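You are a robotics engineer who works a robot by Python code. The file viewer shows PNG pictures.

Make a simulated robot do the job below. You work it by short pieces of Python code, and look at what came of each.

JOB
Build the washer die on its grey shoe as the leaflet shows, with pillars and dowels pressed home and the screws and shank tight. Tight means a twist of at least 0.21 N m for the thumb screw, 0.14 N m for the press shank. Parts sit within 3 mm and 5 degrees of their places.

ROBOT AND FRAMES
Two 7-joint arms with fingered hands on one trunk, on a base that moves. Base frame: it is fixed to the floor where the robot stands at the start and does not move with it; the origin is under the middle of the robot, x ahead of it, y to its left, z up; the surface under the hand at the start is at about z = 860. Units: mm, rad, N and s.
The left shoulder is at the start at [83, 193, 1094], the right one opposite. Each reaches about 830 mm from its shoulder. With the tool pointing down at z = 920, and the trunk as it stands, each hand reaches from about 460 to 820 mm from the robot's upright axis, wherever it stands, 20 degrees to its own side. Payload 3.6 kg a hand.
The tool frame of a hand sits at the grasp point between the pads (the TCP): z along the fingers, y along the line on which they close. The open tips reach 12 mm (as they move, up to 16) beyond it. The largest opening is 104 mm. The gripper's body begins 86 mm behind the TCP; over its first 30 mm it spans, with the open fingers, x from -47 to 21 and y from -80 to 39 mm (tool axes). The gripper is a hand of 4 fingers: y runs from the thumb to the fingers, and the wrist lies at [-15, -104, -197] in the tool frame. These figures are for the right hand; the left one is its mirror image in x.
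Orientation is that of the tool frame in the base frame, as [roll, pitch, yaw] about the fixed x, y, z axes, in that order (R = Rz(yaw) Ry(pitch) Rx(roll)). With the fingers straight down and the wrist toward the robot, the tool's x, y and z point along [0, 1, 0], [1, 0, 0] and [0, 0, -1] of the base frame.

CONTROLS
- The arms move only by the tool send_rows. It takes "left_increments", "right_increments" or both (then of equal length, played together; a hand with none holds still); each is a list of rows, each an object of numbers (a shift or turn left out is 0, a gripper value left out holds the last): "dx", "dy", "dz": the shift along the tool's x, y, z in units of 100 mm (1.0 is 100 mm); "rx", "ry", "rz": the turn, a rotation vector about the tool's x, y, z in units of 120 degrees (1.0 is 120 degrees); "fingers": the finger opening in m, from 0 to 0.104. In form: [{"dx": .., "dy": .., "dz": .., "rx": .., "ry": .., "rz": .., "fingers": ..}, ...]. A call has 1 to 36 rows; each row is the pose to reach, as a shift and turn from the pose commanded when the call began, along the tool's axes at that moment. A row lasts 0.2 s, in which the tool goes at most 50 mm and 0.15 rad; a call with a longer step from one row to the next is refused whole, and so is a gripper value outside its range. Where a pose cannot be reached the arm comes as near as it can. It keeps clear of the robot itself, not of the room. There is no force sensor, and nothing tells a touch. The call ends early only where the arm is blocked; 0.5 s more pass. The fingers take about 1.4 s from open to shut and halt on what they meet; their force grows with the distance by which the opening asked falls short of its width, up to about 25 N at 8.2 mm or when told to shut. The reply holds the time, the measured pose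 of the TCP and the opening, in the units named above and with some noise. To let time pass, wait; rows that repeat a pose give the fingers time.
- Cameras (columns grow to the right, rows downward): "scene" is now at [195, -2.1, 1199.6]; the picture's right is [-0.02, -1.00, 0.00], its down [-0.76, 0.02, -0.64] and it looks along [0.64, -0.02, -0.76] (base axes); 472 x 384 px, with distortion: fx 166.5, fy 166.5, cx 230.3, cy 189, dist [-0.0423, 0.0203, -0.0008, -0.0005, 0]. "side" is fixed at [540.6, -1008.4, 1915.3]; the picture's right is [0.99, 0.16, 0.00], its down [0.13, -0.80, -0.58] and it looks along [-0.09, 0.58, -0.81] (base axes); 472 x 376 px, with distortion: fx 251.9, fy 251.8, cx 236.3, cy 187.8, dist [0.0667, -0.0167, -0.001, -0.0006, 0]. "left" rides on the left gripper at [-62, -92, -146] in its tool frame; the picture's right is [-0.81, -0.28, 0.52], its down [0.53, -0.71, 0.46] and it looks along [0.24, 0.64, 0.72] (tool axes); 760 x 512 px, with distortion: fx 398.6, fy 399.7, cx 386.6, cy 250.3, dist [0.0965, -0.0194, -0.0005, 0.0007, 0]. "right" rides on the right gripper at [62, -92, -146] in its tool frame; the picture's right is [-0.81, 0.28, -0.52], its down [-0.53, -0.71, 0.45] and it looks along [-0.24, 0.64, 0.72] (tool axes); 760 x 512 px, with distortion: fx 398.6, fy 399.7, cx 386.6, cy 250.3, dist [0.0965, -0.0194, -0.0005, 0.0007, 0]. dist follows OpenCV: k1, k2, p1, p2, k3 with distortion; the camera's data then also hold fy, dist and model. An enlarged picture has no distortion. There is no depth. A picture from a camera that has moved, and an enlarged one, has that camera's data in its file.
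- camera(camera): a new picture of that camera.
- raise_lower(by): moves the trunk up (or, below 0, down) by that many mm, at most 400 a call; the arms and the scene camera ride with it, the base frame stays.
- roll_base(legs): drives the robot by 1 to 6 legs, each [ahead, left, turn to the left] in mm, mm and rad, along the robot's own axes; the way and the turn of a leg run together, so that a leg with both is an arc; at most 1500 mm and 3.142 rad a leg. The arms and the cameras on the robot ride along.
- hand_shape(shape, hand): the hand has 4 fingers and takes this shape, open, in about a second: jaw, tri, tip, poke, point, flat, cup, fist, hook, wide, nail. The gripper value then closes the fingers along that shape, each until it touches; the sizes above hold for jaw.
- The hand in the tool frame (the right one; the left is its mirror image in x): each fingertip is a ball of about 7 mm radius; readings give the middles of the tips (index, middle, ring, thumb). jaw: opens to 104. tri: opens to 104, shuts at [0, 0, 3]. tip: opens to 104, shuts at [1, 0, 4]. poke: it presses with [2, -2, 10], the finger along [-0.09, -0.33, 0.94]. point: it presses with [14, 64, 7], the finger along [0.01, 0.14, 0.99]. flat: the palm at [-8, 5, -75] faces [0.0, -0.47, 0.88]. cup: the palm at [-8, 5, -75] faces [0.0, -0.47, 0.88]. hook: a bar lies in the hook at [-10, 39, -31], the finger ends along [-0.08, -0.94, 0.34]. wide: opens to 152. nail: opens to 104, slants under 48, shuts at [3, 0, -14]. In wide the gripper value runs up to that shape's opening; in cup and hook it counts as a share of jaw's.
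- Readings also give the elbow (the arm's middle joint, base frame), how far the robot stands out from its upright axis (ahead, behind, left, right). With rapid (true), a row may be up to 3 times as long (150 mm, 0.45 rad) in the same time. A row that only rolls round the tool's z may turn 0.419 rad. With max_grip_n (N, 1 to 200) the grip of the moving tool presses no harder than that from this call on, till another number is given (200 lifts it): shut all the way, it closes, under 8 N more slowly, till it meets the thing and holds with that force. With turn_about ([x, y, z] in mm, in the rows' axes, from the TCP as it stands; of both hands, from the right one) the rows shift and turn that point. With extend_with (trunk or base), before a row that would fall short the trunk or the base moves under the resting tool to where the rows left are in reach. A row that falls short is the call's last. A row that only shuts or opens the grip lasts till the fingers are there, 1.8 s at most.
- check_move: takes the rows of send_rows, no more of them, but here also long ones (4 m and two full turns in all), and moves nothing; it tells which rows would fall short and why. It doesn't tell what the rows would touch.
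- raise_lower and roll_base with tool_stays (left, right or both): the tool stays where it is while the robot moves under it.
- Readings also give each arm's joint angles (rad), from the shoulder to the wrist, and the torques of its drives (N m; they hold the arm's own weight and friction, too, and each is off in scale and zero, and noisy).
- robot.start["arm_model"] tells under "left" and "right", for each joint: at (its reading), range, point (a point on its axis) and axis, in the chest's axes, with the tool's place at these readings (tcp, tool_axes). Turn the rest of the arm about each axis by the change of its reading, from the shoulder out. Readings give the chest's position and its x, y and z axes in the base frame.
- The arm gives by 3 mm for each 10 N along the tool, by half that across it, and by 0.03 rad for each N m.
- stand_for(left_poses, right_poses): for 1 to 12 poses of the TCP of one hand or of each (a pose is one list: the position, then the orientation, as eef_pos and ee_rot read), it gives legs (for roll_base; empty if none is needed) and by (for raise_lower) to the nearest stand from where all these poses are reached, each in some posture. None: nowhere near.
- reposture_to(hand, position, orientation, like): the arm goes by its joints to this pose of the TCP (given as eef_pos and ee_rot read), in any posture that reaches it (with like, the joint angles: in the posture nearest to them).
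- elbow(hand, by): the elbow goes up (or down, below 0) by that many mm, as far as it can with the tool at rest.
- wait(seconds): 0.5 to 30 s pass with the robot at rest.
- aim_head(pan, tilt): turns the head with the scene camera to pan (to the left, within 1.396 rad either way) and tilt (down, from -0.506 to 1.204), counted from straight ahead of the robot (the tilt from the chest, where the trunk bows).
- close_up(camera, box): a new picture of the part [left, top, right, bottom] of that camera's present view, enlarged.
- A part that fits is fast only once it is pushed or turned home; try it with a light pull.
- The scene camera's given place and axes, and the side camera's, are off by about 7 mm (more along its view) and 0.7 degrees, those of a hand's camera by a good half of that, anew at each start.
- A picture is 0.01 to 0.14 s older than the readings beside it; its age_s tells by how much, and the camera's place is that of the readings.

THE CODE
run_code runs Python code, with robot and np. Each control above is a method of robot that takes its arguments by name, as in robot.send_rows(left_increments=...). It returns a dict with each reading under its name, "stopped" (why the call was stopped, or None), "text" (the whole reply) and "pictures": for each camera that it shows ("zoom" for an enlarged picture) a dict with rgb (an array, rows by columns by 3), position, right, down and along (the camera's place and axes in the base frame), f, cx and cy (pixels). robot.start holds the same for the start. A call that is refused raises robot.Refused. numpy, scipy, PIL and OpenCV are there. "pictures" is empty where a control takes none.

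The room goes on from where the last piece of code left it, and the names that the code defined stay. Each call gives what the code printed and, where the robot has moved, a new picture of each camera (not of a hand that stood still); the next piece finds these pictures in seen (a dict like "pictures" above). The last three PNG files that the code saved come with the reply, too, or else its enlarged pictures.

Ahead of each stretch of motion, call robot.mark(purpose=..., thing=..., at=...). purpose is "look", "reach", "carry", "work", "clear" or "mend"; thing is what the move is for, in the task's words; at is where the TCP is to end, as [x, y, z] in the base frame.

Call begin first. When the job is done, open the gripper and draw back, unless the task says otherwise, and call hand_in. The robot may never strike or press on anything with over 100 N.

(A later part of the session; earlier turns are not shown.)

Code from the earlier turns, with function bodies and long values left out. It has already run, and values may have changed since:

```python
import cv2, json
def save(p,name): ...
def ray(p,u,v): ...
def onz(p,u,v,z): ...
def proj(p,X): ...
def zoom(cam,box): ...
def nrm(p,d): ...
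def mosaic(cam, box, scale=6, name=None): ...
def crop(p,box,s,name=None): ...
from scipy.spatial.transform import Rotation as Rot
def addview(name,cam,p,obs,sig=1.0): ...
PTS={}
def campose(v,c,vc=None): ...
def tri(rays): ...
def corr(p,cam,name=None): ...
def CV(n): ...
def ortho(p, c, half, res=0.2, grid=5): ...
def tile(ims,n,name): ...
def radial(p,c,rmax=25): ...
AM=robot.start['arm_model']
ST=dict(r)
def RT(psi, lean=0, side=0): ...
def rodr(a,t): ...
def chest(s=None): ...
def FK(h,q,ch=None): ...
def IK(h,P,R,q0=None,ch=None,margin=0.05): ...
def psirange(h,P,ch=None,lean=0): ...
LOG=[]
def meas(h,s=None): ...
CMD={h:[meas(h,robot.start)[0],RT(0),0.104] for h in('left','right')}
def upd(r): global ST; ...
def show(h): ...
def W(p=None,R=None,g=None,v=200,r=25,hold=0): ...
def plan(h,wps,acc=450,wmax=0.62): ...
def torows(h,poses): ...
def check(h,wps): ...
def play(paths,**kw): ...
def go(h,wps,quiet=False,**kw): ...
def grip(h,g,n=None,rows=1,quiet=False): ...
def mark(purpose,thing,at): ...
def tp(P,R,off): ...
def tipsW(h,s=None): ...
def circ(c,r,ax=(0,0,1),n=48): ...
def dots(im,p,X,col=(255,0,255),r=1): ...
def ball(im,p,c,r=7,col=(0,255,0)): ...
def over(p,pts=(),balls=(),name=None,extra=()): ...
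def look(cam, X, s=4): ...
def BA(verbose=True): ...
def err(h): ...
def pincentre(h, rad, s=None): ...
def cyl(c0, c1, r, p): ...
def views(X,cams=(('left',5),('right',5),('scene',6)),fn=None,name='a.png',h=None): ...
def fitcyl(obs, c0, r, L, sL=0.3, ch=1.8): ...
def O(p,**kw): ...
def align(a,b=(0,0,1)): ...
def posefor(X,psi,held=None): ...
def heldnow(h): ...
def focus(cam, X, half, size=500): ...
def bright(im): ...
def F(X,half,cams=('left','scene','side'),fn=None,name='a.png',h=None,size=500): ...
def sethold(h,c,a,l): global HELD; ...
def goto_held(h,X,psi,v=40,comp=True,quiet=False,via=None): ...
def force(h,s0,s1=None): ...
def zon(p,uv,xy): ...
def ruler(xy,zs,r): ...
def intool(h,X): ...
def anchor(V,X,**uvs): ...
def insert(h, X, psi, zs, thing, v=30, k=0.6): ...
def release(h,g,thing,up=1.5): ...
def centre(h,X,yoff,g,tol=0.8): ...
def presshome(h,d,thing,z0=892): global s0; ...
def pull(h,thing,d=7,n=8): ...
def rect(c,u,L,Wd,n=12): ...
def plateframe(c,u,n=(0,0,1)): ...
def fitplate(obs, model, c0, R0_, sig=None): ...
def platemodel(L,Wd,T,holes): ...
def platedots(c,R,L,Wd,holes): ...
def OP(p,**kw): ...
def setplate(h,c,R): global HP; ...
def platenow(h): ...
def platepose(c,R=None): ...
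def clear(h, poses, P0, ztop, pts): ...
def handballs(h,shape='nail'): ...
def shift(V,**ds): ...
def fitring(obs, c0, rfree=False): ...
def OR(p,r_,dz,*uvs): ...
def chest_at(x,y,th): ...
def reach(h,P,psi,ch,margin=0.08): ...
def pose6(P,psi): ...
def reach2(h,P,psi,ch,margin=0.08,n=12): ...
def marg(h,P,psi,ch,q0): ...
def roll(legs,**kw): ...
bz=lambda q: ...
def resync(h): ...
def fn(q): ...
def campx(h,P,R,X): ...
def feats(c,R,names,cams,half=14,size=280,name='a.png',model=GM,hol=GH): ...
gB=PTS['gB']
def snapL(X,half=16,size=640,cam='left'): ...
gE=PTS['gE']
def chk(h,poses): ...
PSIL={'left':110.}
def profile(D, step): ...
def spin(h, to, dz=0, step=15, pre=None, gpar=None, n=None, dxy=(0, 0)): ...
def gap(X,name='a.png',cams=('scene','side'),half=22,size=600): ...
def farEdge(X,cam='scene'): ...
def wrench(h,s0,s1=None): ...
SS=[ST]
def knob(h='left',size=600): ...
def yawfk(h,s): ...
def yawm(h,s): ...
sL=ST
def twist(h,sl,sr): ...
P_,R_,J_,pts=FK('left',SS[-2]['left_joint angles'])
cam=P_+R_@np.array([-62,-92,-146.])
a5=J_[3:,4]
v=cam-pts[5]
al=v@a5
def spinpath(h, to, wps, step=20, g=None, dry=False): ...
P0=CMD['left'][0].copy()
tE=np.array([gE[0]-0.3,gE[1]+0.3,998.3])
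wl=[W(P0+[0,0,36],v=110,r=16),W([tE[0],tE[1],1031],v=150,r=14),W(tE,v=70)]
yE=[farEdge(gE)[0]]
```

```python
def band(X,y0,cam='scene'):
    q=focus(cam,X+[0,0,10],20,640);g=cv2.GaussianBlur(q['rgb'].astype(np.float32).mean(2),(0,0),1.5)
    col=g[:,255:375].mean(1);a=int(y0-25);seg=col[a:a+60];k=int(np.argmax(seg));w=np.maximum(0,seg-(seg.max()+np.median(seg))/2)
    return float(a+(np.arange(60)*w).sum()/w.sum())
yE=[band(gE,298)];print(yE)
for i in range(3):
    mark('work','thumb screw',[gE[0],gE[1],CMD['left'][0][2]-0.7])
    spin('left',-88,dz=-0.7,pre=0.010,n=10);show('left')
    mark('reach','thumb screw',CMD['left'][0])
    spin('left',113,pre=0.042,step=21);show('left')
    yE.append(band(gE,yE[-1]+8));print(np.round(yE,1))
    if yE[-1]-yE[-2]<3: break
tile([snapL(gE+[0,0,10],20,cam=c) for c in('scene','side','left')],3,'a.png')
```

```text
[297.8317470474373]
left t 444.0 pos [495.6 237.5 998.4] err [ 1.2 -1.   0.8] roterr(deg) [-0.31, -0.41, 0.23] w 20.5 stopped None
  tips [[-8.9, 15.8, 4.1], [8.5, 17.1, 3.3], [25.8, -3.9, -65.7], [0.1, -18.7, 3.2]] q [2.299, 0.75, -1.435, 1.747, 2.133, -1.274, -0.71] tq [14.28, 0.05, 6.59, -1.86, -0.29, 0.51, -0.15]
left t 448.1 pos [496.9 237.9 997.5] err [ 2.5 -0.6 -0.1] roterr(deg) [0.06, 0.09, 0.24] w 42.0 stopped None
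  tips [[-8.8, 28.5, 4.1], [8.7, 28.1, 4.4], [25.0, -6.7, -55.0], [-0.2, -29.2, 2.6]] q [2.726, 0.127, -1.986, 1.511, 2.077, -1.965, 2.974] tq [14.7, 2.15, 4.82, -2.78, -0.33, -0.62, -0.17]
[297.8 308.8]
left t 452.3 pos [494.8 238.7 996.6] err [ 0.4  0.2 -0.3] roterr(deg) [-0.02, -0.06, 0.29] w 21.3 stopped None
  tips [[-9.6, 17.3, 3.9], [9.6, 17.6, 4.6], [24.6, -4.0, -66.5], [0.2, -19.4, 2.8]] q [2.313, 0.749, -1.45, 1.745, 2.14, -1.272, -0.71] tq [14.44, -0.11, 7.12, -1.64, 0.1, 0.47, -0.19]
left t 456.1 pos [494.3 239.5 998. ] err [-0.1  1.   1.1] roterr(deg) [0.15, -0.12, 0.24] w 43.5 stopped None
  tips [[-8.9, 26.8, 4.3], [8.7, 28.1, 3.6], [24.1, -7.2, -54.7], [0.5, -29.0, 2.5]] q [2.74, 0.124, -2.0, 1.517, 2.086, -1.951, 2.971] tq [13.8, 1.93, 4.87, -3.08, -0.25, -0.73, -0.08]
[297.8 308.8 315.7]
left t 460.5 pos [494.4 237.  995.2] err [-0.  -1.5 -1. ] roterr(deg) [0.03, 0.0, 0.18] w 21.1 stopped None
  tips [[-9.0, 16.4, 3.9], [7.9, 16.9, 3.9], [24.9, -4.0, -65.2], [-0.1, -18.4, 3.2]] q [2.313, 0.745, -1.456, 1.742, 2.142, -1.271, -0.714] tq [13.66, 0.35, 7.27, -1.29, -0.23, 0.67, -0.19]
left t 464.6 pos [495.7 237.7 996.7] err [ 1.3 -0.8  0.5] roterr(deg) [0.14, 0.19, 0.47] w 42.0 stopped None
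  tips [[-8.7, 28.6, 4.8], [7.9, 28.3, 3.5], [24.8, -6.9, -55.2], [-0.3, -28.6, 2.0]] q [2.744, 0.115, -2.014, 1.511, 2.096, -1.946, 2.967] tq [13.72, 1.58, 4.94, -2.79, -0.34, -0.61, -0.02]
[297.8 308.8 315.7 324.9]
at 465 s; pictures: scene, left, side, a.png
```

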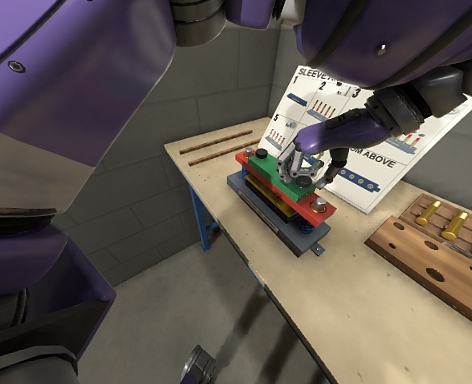

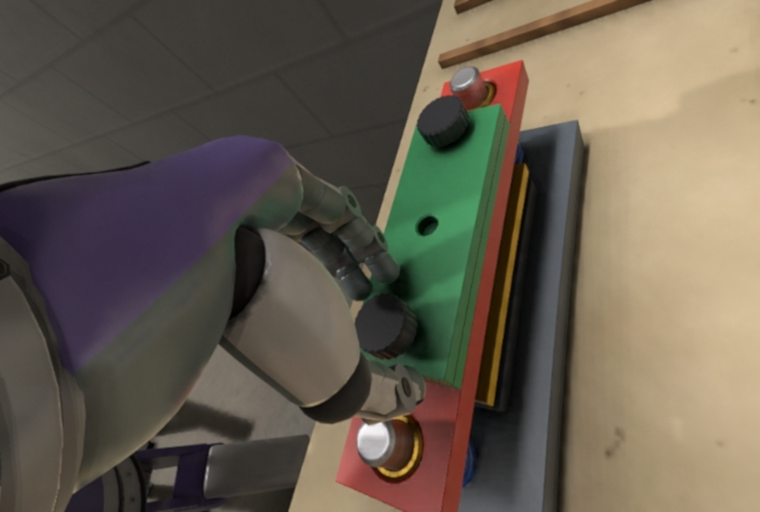

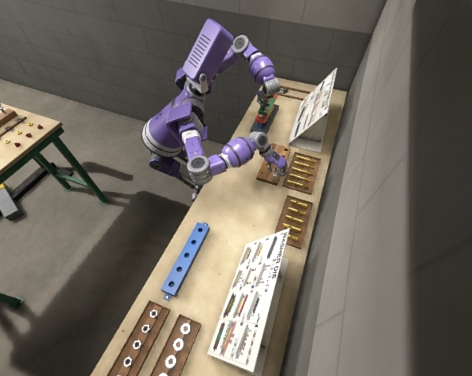

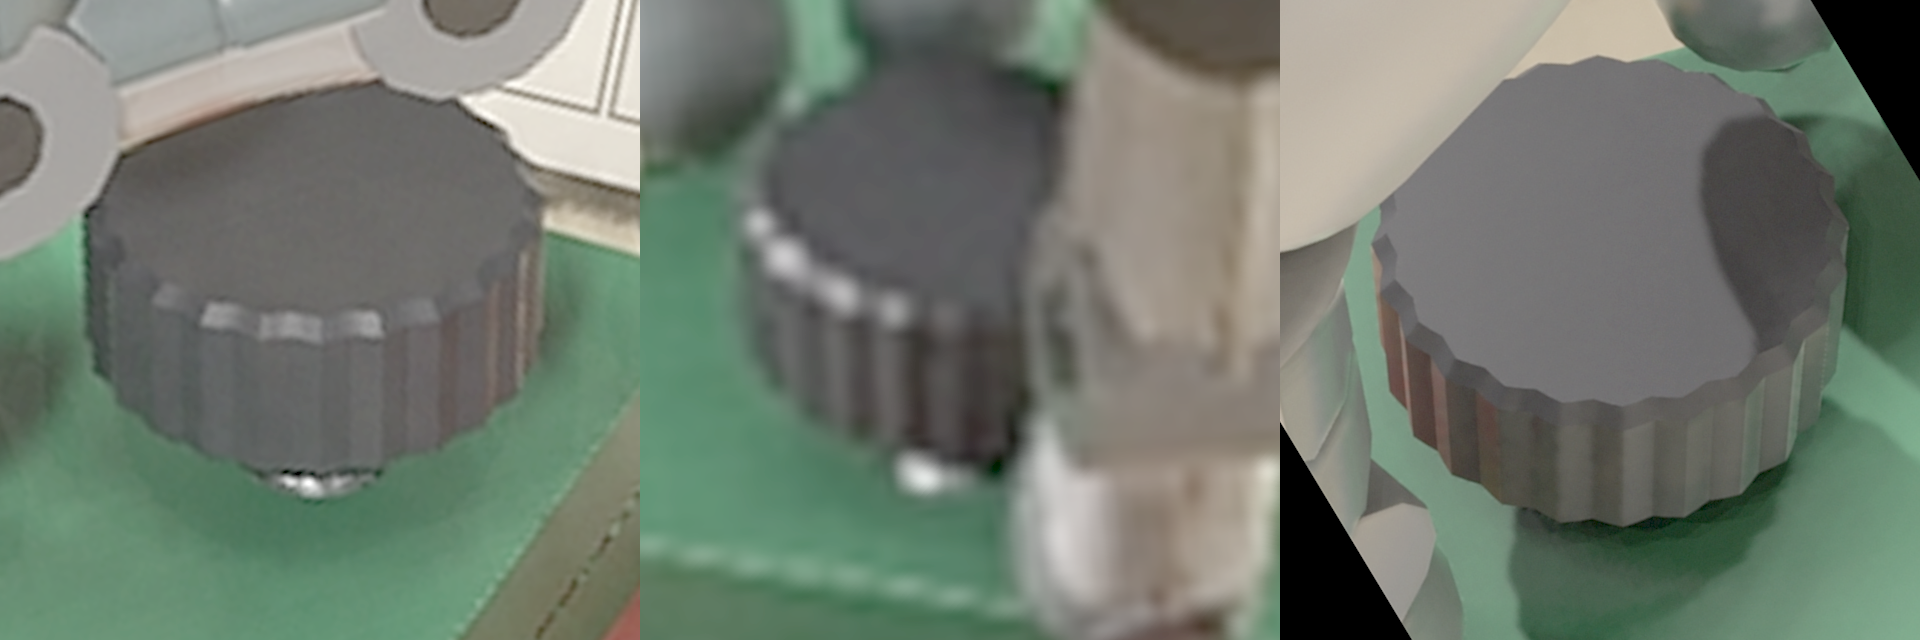

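```python
for i in range(3):
    mark('work','thumb screw',[gE[0],gE[1],CMD['left'][0][2]-0.7])
    spin('left',-88,dz=-0.7,pre=0.010,n=10);show('left')
    mark('reach','thumb screw',CMD['left'][0])
    spin('left',113,pre=0.042,step=21);show('left')
    yE.append(band(gE,yE[-1]+8));print(np.round(yE,1))
    if yE[-1]-yE[-2]<3: break
tile([snapL(gE+[0,0,10],20,cam=c) for c in('scene','side','left')],3,'a.png')
```

```text
left t 468.9 pos [496.2 237.3 994.4] err [ 1.8 -1.2 -1.1] roterr(deg) [-0.27, 0.05, 0.18] w 19.9 stopped None
  tips [[-9.2, 15.4, 4.4], [9.4, 16.8, 4.2], [25.0, -4.3, -65.6], [0.6, -18.6, 2.3]] q [2.285, 0.749, -1.431, 1.745, 2.128, -1.276, -0.712] tq [14.71, -1.13, 6.83, -0.51, 0.31, 0.55, -0.05]
left t 473.1 pos [495.7 237.5 993.9] err [ 1.3 -1.  -1.6] roterr(deg) [0.17, 0.26, 0.18] w 41.5 stopped None
  tips [[-8.4, 27.8, 4.2], [9.5, 27.6, 4.7], [24.5, -7.1, -56.2], [0.1, -29.9, 2.0]] q [2.749, 0.113, -2.026, 1.517, 2.098, -1.932, 2.958] tq [14.13, 2.6, 4.95, -2.84, -0.43, -0.73, -0.13]
[297.8 308.8 315.7 324.9 335.1]
left t 477.3 pos [495.9 237.6 993.4] err [ 1.5 -0.9 -1.4] roterr(deg) [0.03, -0.23, -0.11] w 18.6 stopped None
  tips [[-9.1, 17.4, 4.7], [9.3, 17.2, 4.5], [25.6, -3.7, -66.4], [-0.5, -18.9, 3.6]] q [2.297, 0.747, -1.447, 1.744, 2.131, -1.271, -0.719] tq [14.5, -0.45, 7.29, -2.06, -0.19, 0.99, -0.25]
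left t 481.4 pos [496.1 238.8 996.1] err [1.7 0.3 1.3] roterr(deg) [0.16, 0.01, 0.18] w 41.8 stopped None
  tips [[-9.5, 27.9, 3.1], [9.0, 27.8, 4.4], [25.3, -7.1, -54.3], [0.4, -28.8, 3.2]] q [2.735, 0.122, -2.007, 1.518, 2.087, -1.944, 2.971] tq [14.17, 1.86, 4.37, -2.62, -0.32, -0.59, -0.1]
[297.8 308.8 315.7 324.9 335.1 343.1]
left t 485.7 pos [495.7 238.4 994.2] err [ 1.3 -0.1  0.1] roterr(deg) [-0.32, -0.13, 0.12] w 22.9 stopped None
  tips [[-8.4, 17.3, 3.7], [9.3, 17.2, 2.4], [25.8, -3.8, -66.6], [0.6, -18.4, 2.1]] q [2.281, 0.749, -1.426, 1.745, 2.122, -1.278, -0.712] tq [13.8, -1.55, 6.9, -0.91, 0.2, 0.84, -0.18]
left t 489.8 pos [495.3 237.9 993.8] err [ 0.9 -0.6 -0.3] roterr(deg) [0.11, 0.11, 0.47] w 42.0 stopped None
  tips [[-9.0, 27.8, 3.9], [8.7, 27.4, 3.6], [25.1, -6.6, -54.9], [-0.3, -29.4, 3.5]] q [2.747, 0.117, -2.023, 1.522, 2.1, -1.93, 2.971] tq [14.91, 3.01, 4.76, -2.57, -0.39, -0.72, -0.13]
[297.8 308.8 315.7 324.9 335.1 343.1 353. ]
at 490 s; pictures: scene, side, a.png
```

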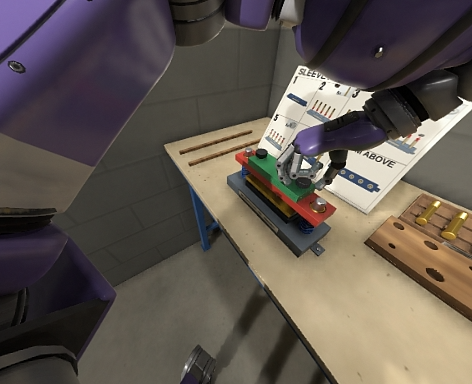

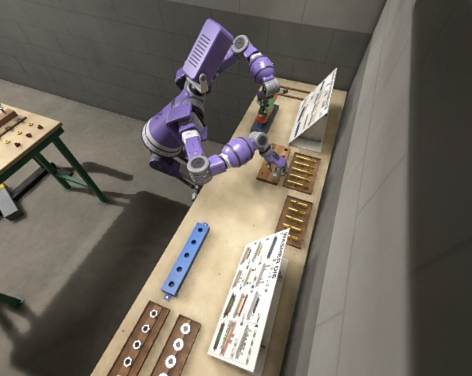

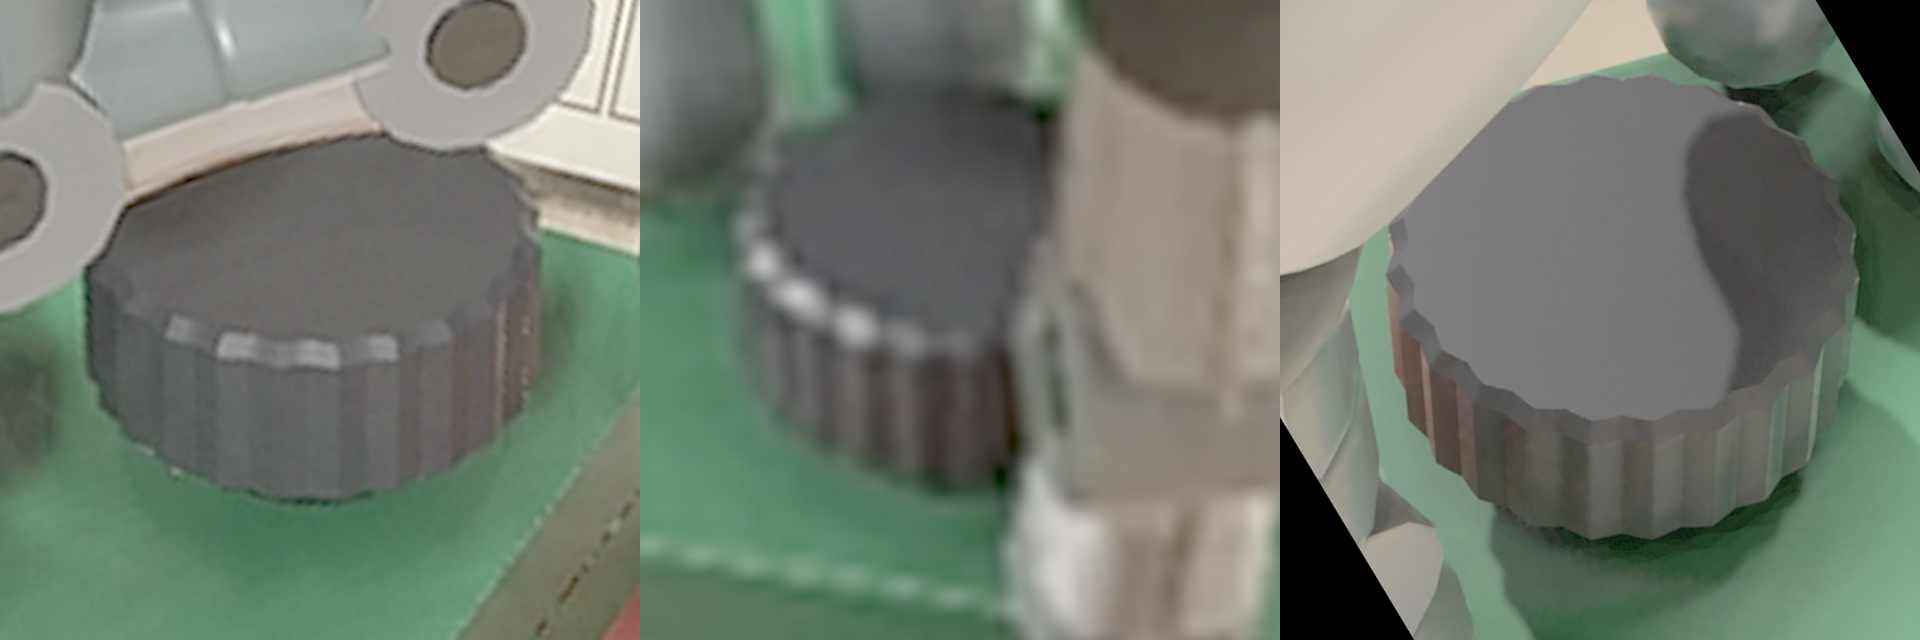

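```python
mark('work','thumb screw',[gE[0],gE[1],993.4])
grip('left',0.0,25,quiet=True)
spin('left',-82,dz=-0.6,step=14);show('left');SS=[ST]
k0=knob();scA=snapL(gE+[0,0,10],20,cam='scene')
spin('left',-90,step=6);show('left');SS.append(ST)
k1=knob();tile([k0,k1],2,'a.png');tile([scA,snapL(gE+[0,0,10],20,cam='scene')],2,'b.png')
```

```text
left t 494.8 pos [494.6 237.7 992.9] err [ 0.2 -0.8 -0.6] roterr(deg) [-0.36, 0.24, 0.02] w 17.3 stopped None
  tips [[-8.9, 14.8, 5.5], [10.0, 15.0, 3.6], [24.7, -4.4, -65.7], [0.3, -18.7, 3.6]] q [2.299, 0.775, -1.454, 1.792, 2.087, -1.215, -0.602] tq [14.56, -0.9, 6.63, -0.59, 0.26, 0.6, -0.08]
left t 495.7 pos [496.5 235.7 992.5] err [ 2.1 -2.8 -1. ] roterr(deg) [-0.26, -0.23, 0.52] w 16.5 stopped None
  tips [[-11.0, 13.5, 4.6], [8.7, 13.9, 2.8], [25.0, -4.0, -64.5], [-1.1, -18.9, 2.7]] q [2.274, 0.738, -1.426, 1.733, 2.133, -1.29, -0.744] tq [14.12, -0.38, 7.34, -0.35, 0.67, 0.06, -0.13]
at 496 s; pictures: scene, left, side, a.png, b.png
```

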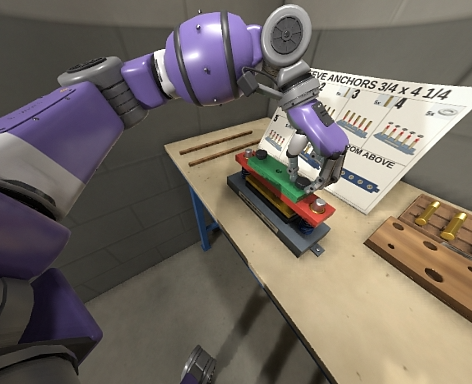

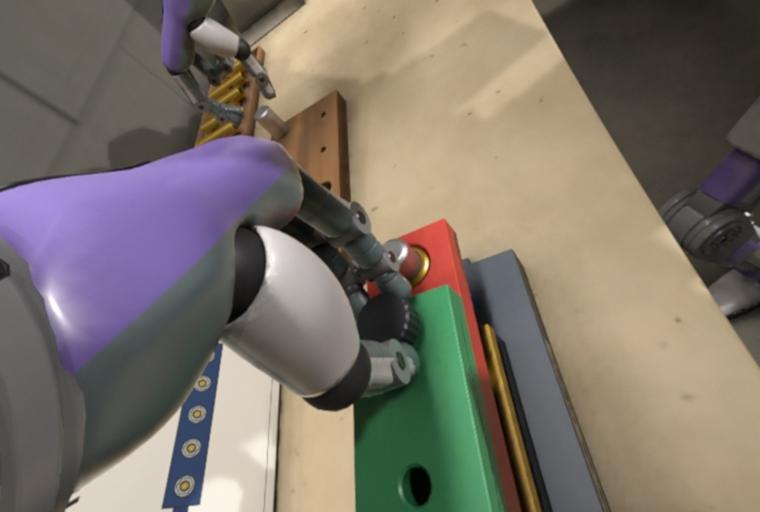

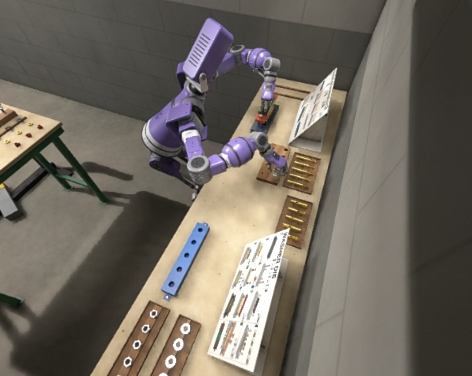

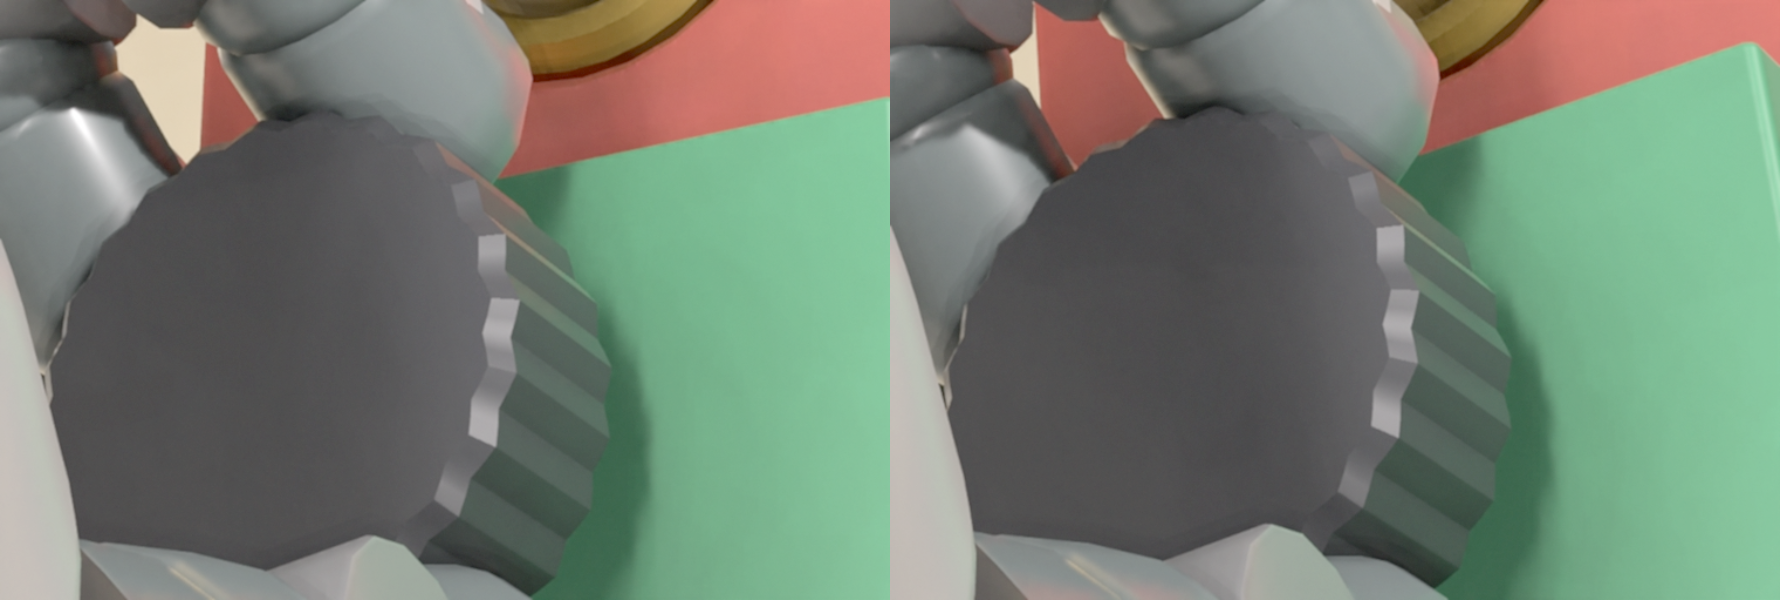

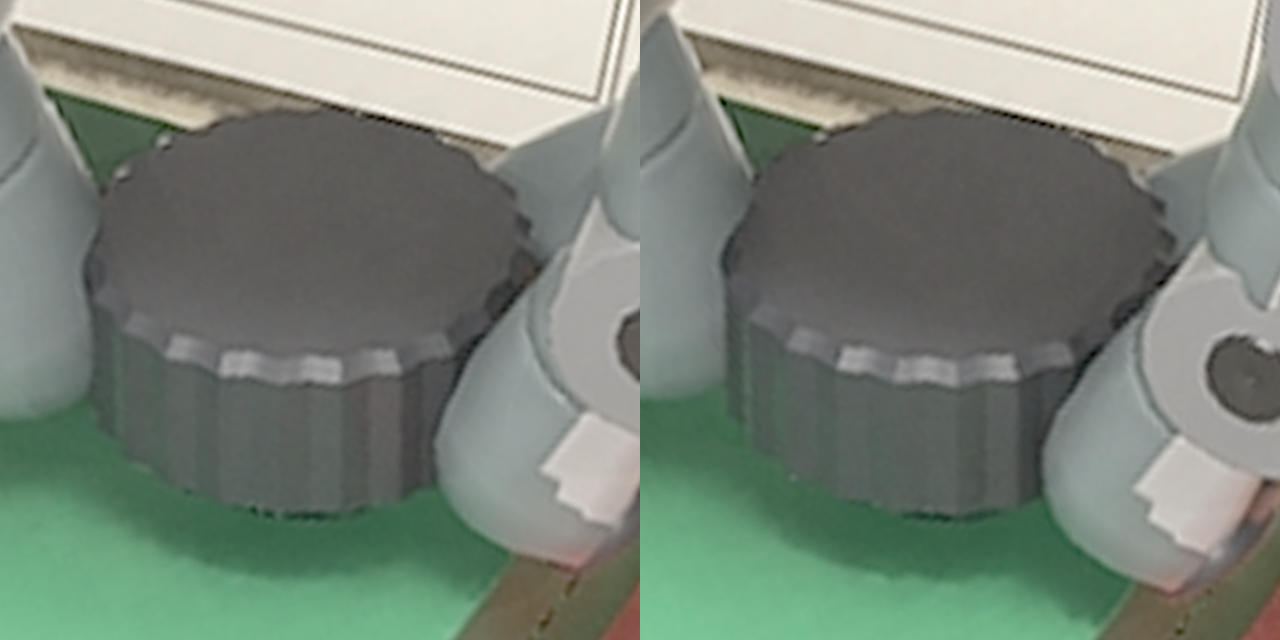

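```python
mark('reach','thumb screw',CMD['left'][0])
spin('left',-10,pre=0.042,step=18);show('left')
mark('work','thumb screw',CMD['left'][0])
grip('left',0.0,25);sG0=ST
k0=knob();scA=snapL(gE+[0,0,10],20,cam='scene')
spin('left',-47.5,step=7);show('left');SS=[ST]
k1=knob();tile([k0,k1],2,'a.png');tile([scA,snapL(gE+[0,0,10],20,cam='scene')],2,'b.png')
```

```text
left t 498.9 pos [493.8 237.8 992.8] err [-0.6 -0.7 -0.7] roterr(deg) [-0.06, -0.02, 0.27] w 43.1 stopped None
  tips [[-9.8, 28.0, 4.1], [9.7, 27.3, 4.2], [25.1, -7.1, -55.4], [0.0, -28.8, 3.1]] q [2.59, 0.766, -1.695, 2.208, 1.344, -1.244, 1.18] tq [12.14, -0.77, 5.99, -1.73, -0.75, 0.25, -0.08]
left t 500.4 pos [493.7 237.7 992.8] err [-0.7 -0.8 -0.7] roterr(deg) [-0.01, -0.03, 0.27] w 21.9 stopped None
  tips [[-8.0, 16.9, 4.7], [9.1, 16.4, 3.6], [24.9, -6.9, -57.8], [-1.6, -18.9, 3.2]] q [2.59, 0.766, -1.695, 2.208, 1.344, -1.244, 1.176] tq [12.02, -0.83, 6.51, -2.4, -1.05, 0.53, -0.02]
left t 502.3 pos [496.4 240.7 993. ] err [ 2.   2.2 -0.5] roterr(deg) [-0.11, -0.18, 0.64] w 18.2 stopped None
  tips [[-7.2, 17.4, 4.7], [8.4, 13.7, 2.9], [25.4, -3.8, -66.5], [-5.2, -18.6, 2.9]] q [2.464, 0.866, -1.606, 2.058, 1.7, -1.021, 0.237] tq [12.13, -3.5, 7.08, -0.25, 0.67, 1.39, -0.1]
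at 502 s; pictures: scene, left, side, a.png, b.png
```

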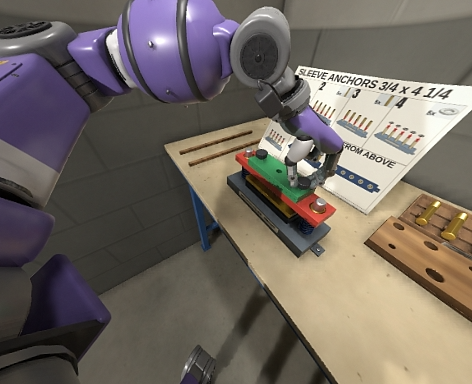

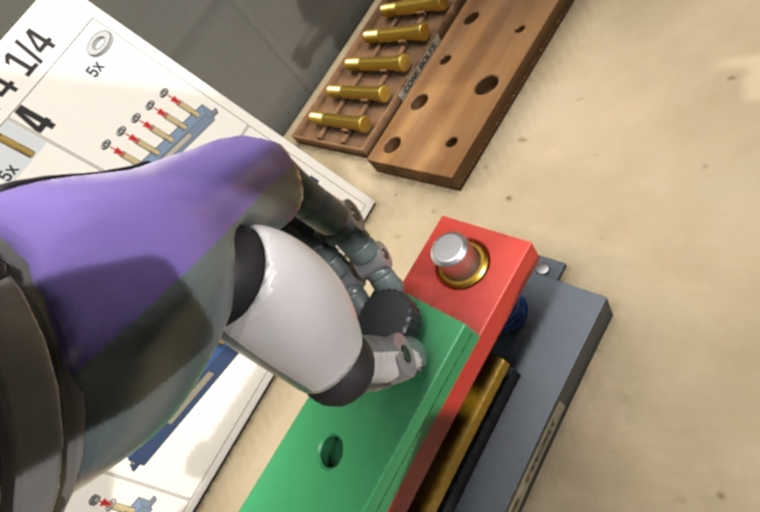

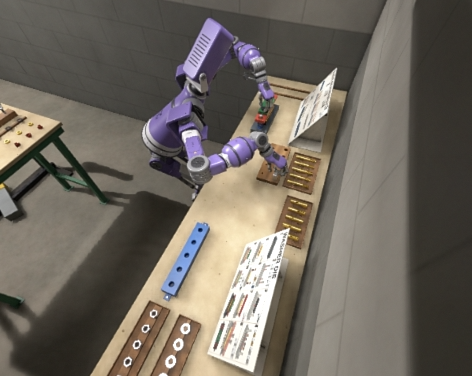

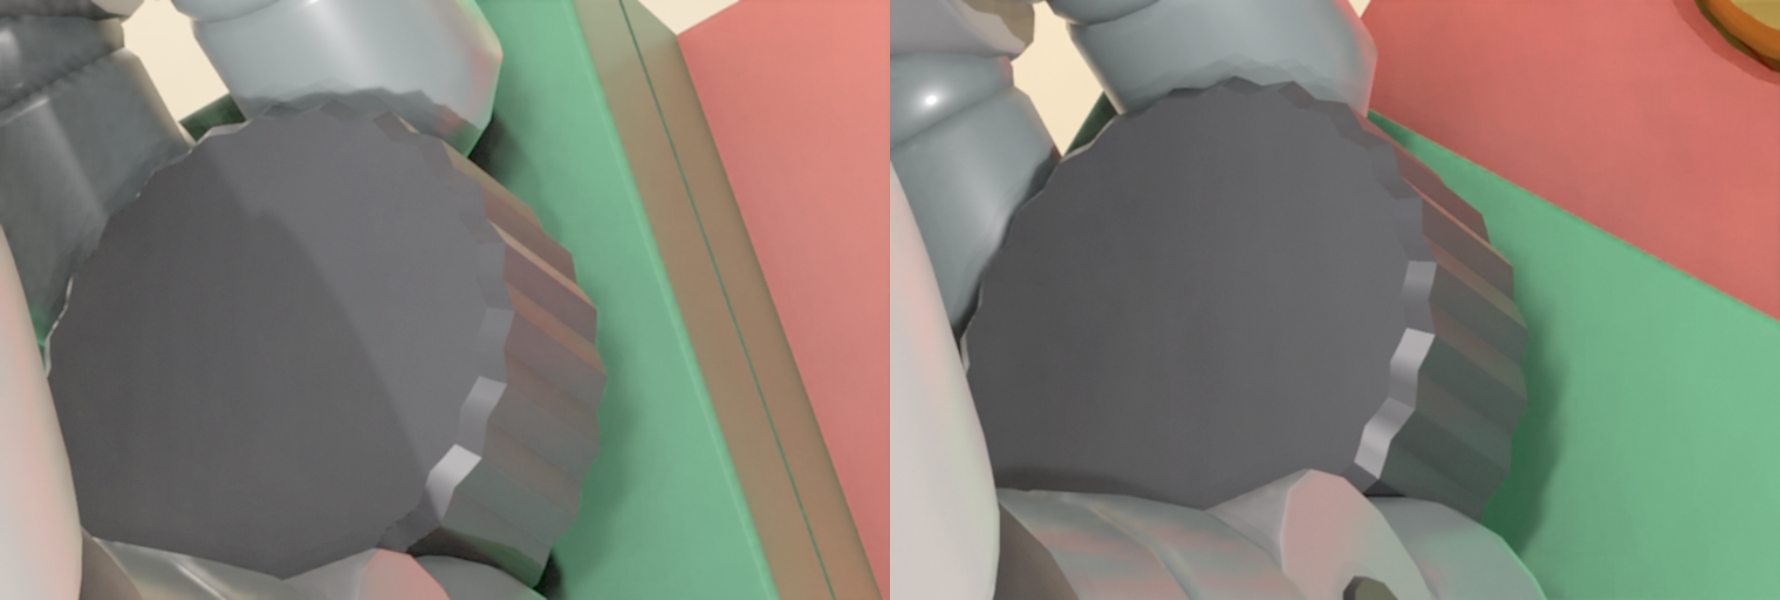

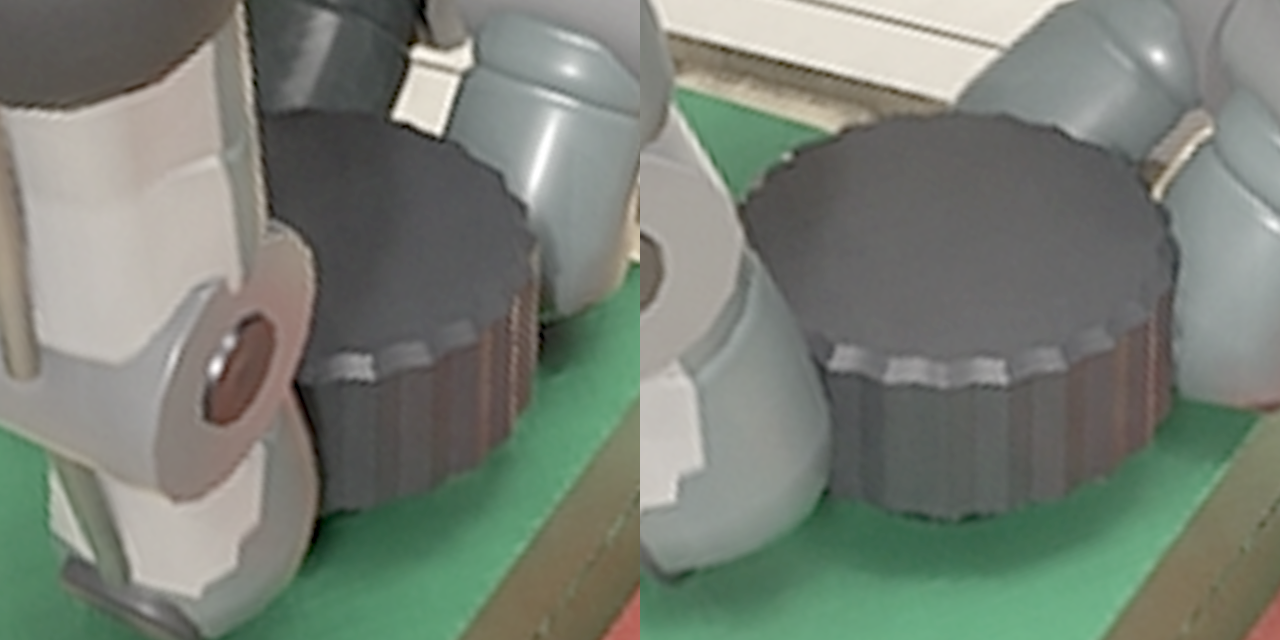

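```python
k0=k1;scA=snapL(gE+[0,0,10],20,cam='scene')
spin('left',-57.5,step=6);show('left');SS.append(ST)
twist('left',ST,sG0)
k1=knob();tile([k0,k1],2,'a.png');tile([scA,snapL(gE+[0,0,10],20,cam='scene')],2,'b.png')
```

```text
left t 503.6 pos [499.3 237.2 993.2] err [ 4.9 -1.3 -0.3] roterr(deg) [-0.19, 0.02, 0.33] w 15.6 stopped None
  tips [[-9.2, 13.2, 2.7], [8.8, 9.5, 2.0], [25.4, -3.8, -66.5], [11.7, 3.3, -5.9]] q [2.409, 0.852, -1.559, 1.981, 1.829, -1.042, -0.033] tq [12.52, 0.04, 6.04, 0.5, 1.25, -1.03, -0.06]
F [-9.2, -9.7, -3.3] M [-0.04, -0.06, 0.37] twist 0.37 +- 0.10 spring-back -47.17 deg dq7 -1.209
at 504 s; pictures: scene, left, side, a.png, b.png
```

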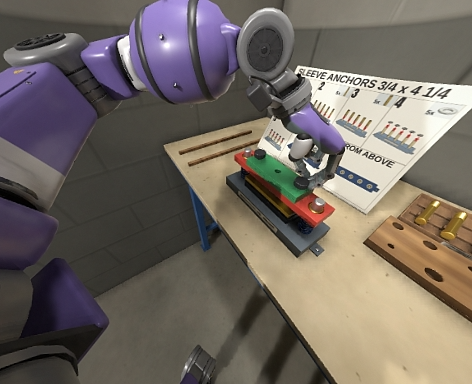

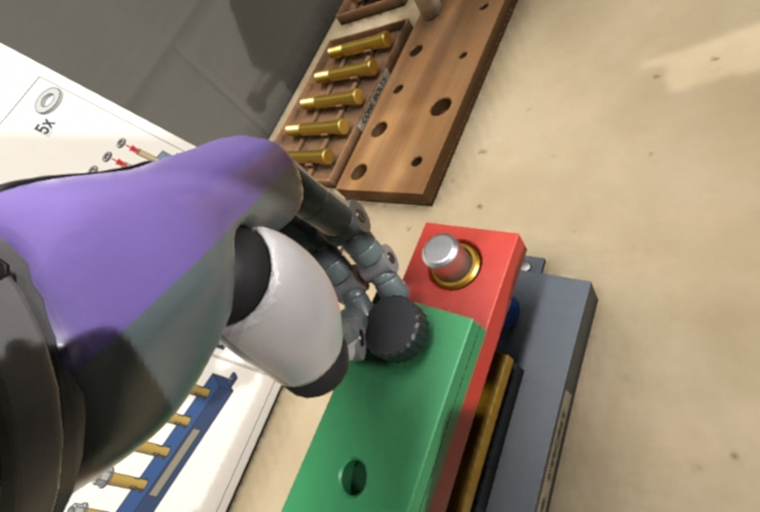

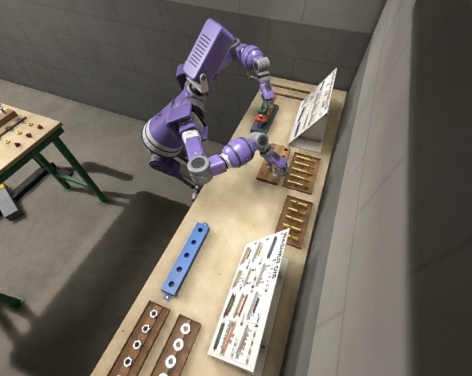

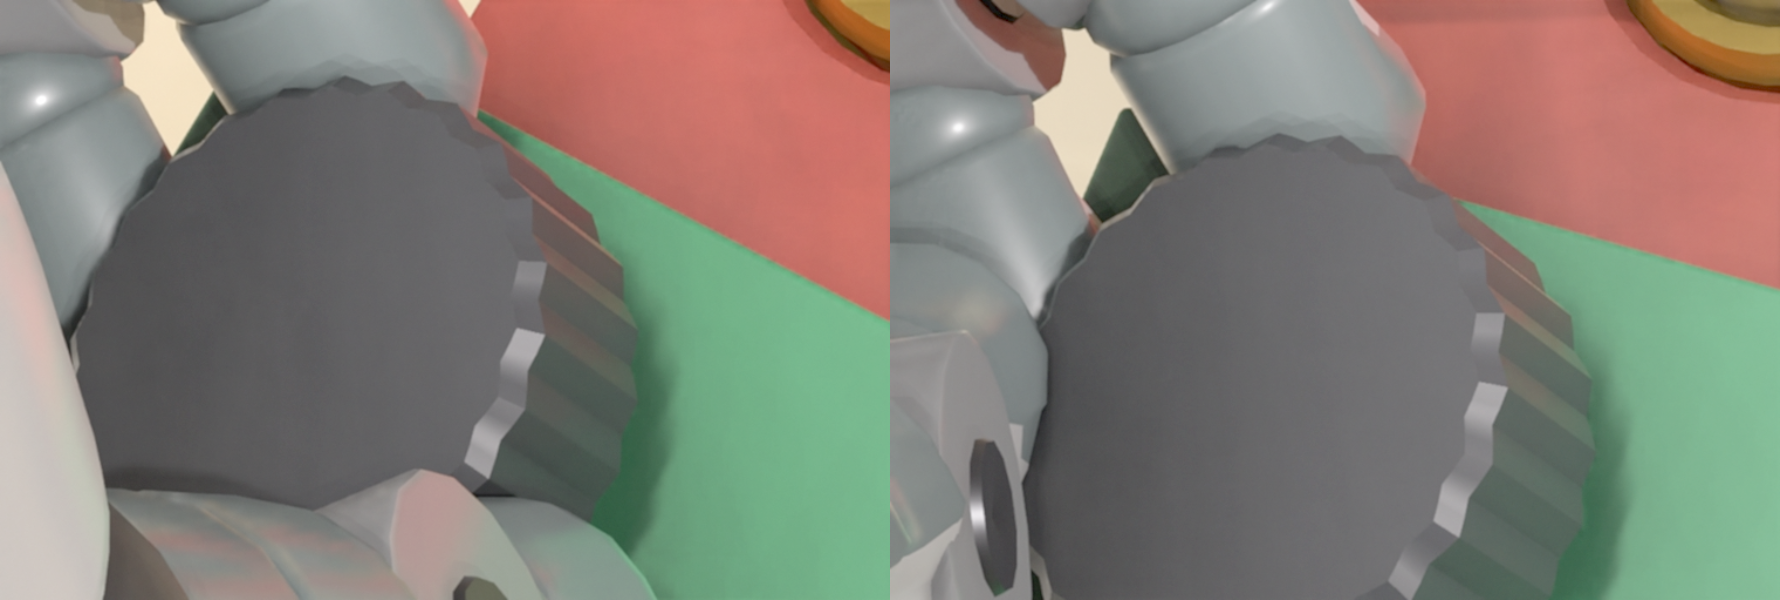

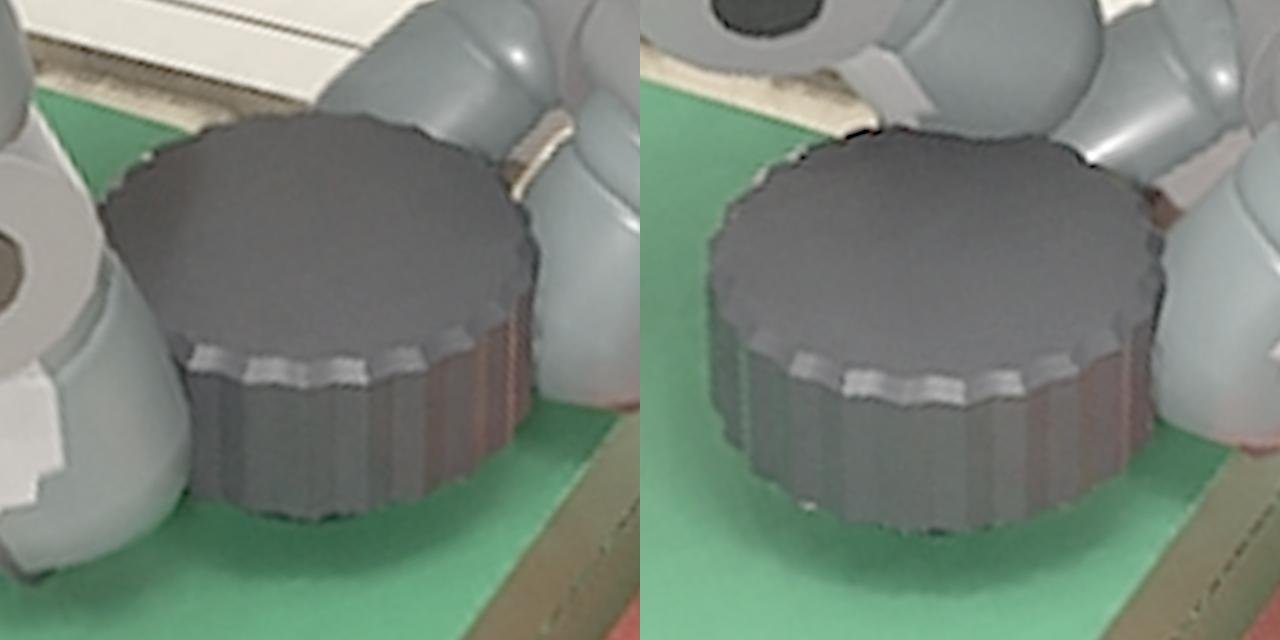

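```python
mark('mend','thumb screw',CMD['left'][0])
grip('left',0.042);sU1=ST
twist('left',SS[0],sU1)
spin('left',-22,dz=-1.0,step=14);show('left');sU2=ST
q=F(gE+[0,0,10],32,('left','scene','side'),name='a.png',size=600,h='left',fn=lambda q:[circ(gE+[0,0,15.4],14)])
```

```text
left t 505.0 pos [495.7 238.3 991.6] err [ 1.3 -0.2 -1.9] roterr(deg) [0.16, 0.24, 0.16] w 45.2 stopped None
  tips [[-9.0, 28.1, 3.8], [8.9, 27.1, 3.8], [25.3, -7.2, -55.7], [0.0, -31.3, 3.3]] q [2.41, 0.852, -1.557, 1.986, 1.834, -1.049, -0.033] tq [13.1, -1.43, 6.79, -1.63, -0.03, 0.65, -0.12]
F [-3.9, 3.2, 1.2] M [-0.01, -0.01, 0.19] twist 0.19 +- 0.10 spring-back 10.39 deg dq7 0.27
left t 506.4 pos [496.  238.  991.9] err [ 1.6 -0.5 -0.6] roterr(deg) [0.14, 0.04, 0.18] w 43.8 stopped None
  tips [[-9.0, 28.1, 3.8], [8.9, 27.1, 3.8], [25.3, -7.2, -55.7], [0.2, -28.5, 2.6]] q [2.588, 0.813, -1.698, 2.175, 1.431, -1.121, 0.897] tq [12.12, -2.14, 6.01, -1.68, -0.58, 0.33, -0.07]
at 506 s; pictures: scene, left, side, a.png
```

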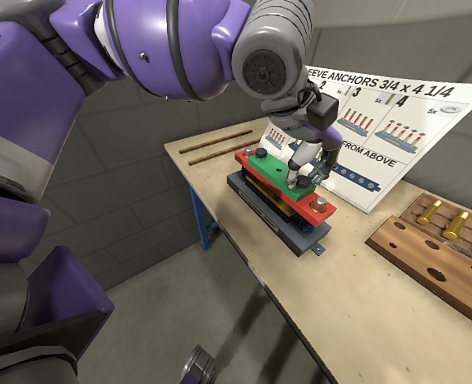

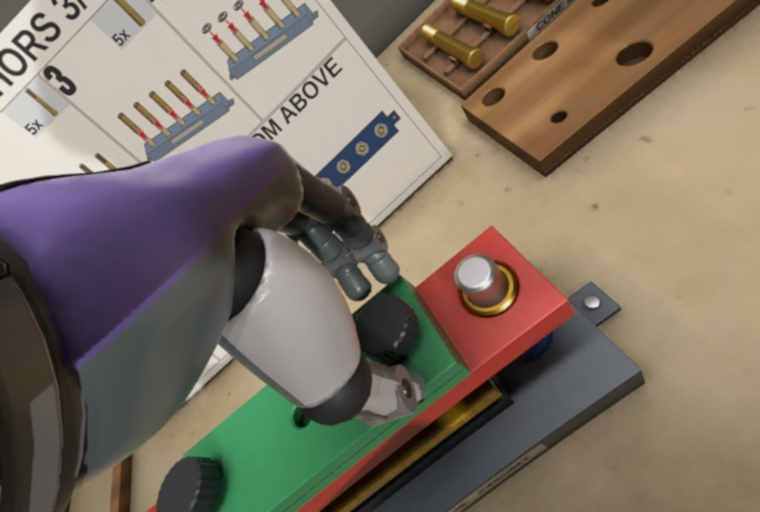

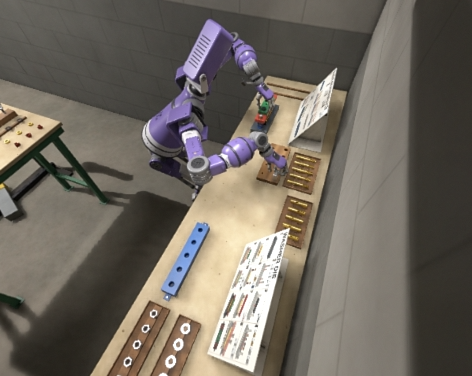

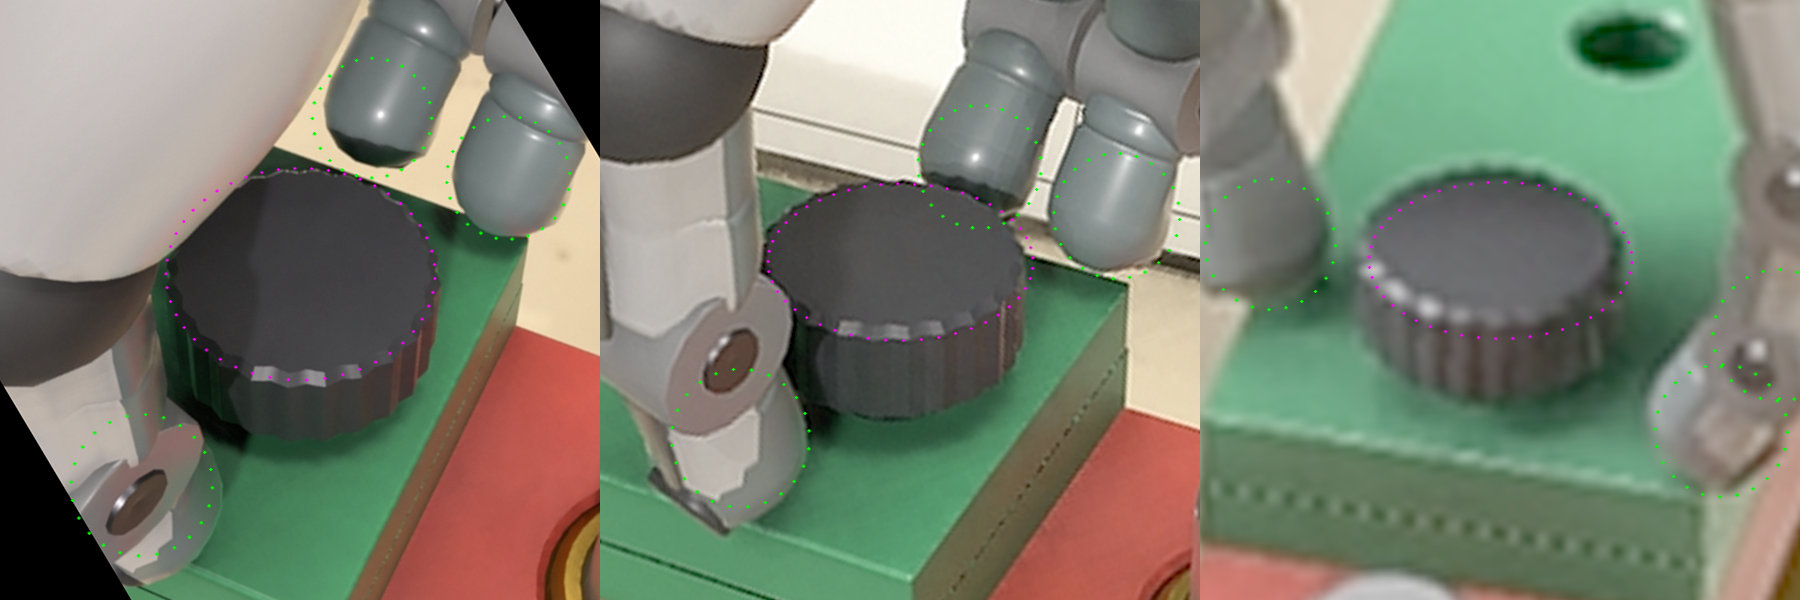

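```python
print(len(LOG))
def links(h,s):
    m=AM[h];o,Cc=chest(s);q=s[h+'_joint angles'];Rr=np.eye(3);t=np.zeros(3);out=[]
    for i in range(7):
        p=np.array(m['point'][i]);a=np.array(m['axis'][i]);a=a/np.linalg.norm(a)
        pw=Rr@p+t;aw=Rr@a;Q=Rot.from_rotvec(aw*(q[i]-m['at'][i])).as_matrix()
        Rr=Q@Rr;t=Q@(t-pw)+pw;out.append((o+Cc@pw,Cc@aw,Cc@Rr))
    return out
def gfeat(h,s,i):
    L=links(h,s);g=np.array([0,0,1.]);p,a,_=L[i];f=[1.]
    for j in range(i,7):
        if j>i: f.append(a@np.cross((L[j][0]-p)/1000,g))
        f+=[0.1*a@np.cross(L[j][2][:,k],g) for k in range(3)]
    return np.array(f)
def fitgrav(h):
    S=[];prev=None
    for s in LOG:
        if h+'_joint torques' not in s: continue
        if prev is not None:
            dq=np.array(s[h+'_joint angles'])-np.array(prev[h+'_joint angles'])
            if np.abs(dq).max()>0.02: last=np.tanh(dq/0.01)
            if 'last' in locals() and s[h+'_gripper_width']>36 and (h+'_fingertips' in s): S.append((s,last))
        prev=s
    M=[]
    for i in range(7):
        A=np.array([np.r_[gfeat(h,s,i),l[i]] for s,l in S]);y=np.array([s[h+'_joint torques'][i] for s,l in S]);w=np.ones(len(y))
        for it in range(12):
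            x=np.linalg.solve(A.T@(A*w[:,None])+1e-4*np.eye(A.shape[1]),A.T@(w*y));r=y-A@x;sg=1.48*np.median(abs(r));w=1/(1+(r/(2*sg))**2)
        M.append((x,sg));print(h,i+1,len(y),'sigma %.3f friction %.3f'%(sg,x[-1]))
    return M
GL=fitgrav('left')
```

```text
234
left 1 152 sigma 0.261 friction -0.052
left 2 152 sigma 0.315 friction -0.004
left 3 152 sigma 0.211 friction -0.013
left 4 152 sigma 0.198 friction -0.052
left 5 152 sigma 0.041 friction 0.002
left 6 152 sigma 0.053 friction -0.013
left 7 152 sigma 0.043 friction -0.009
at 506 s; pictures: none, as the robot has not moved
```

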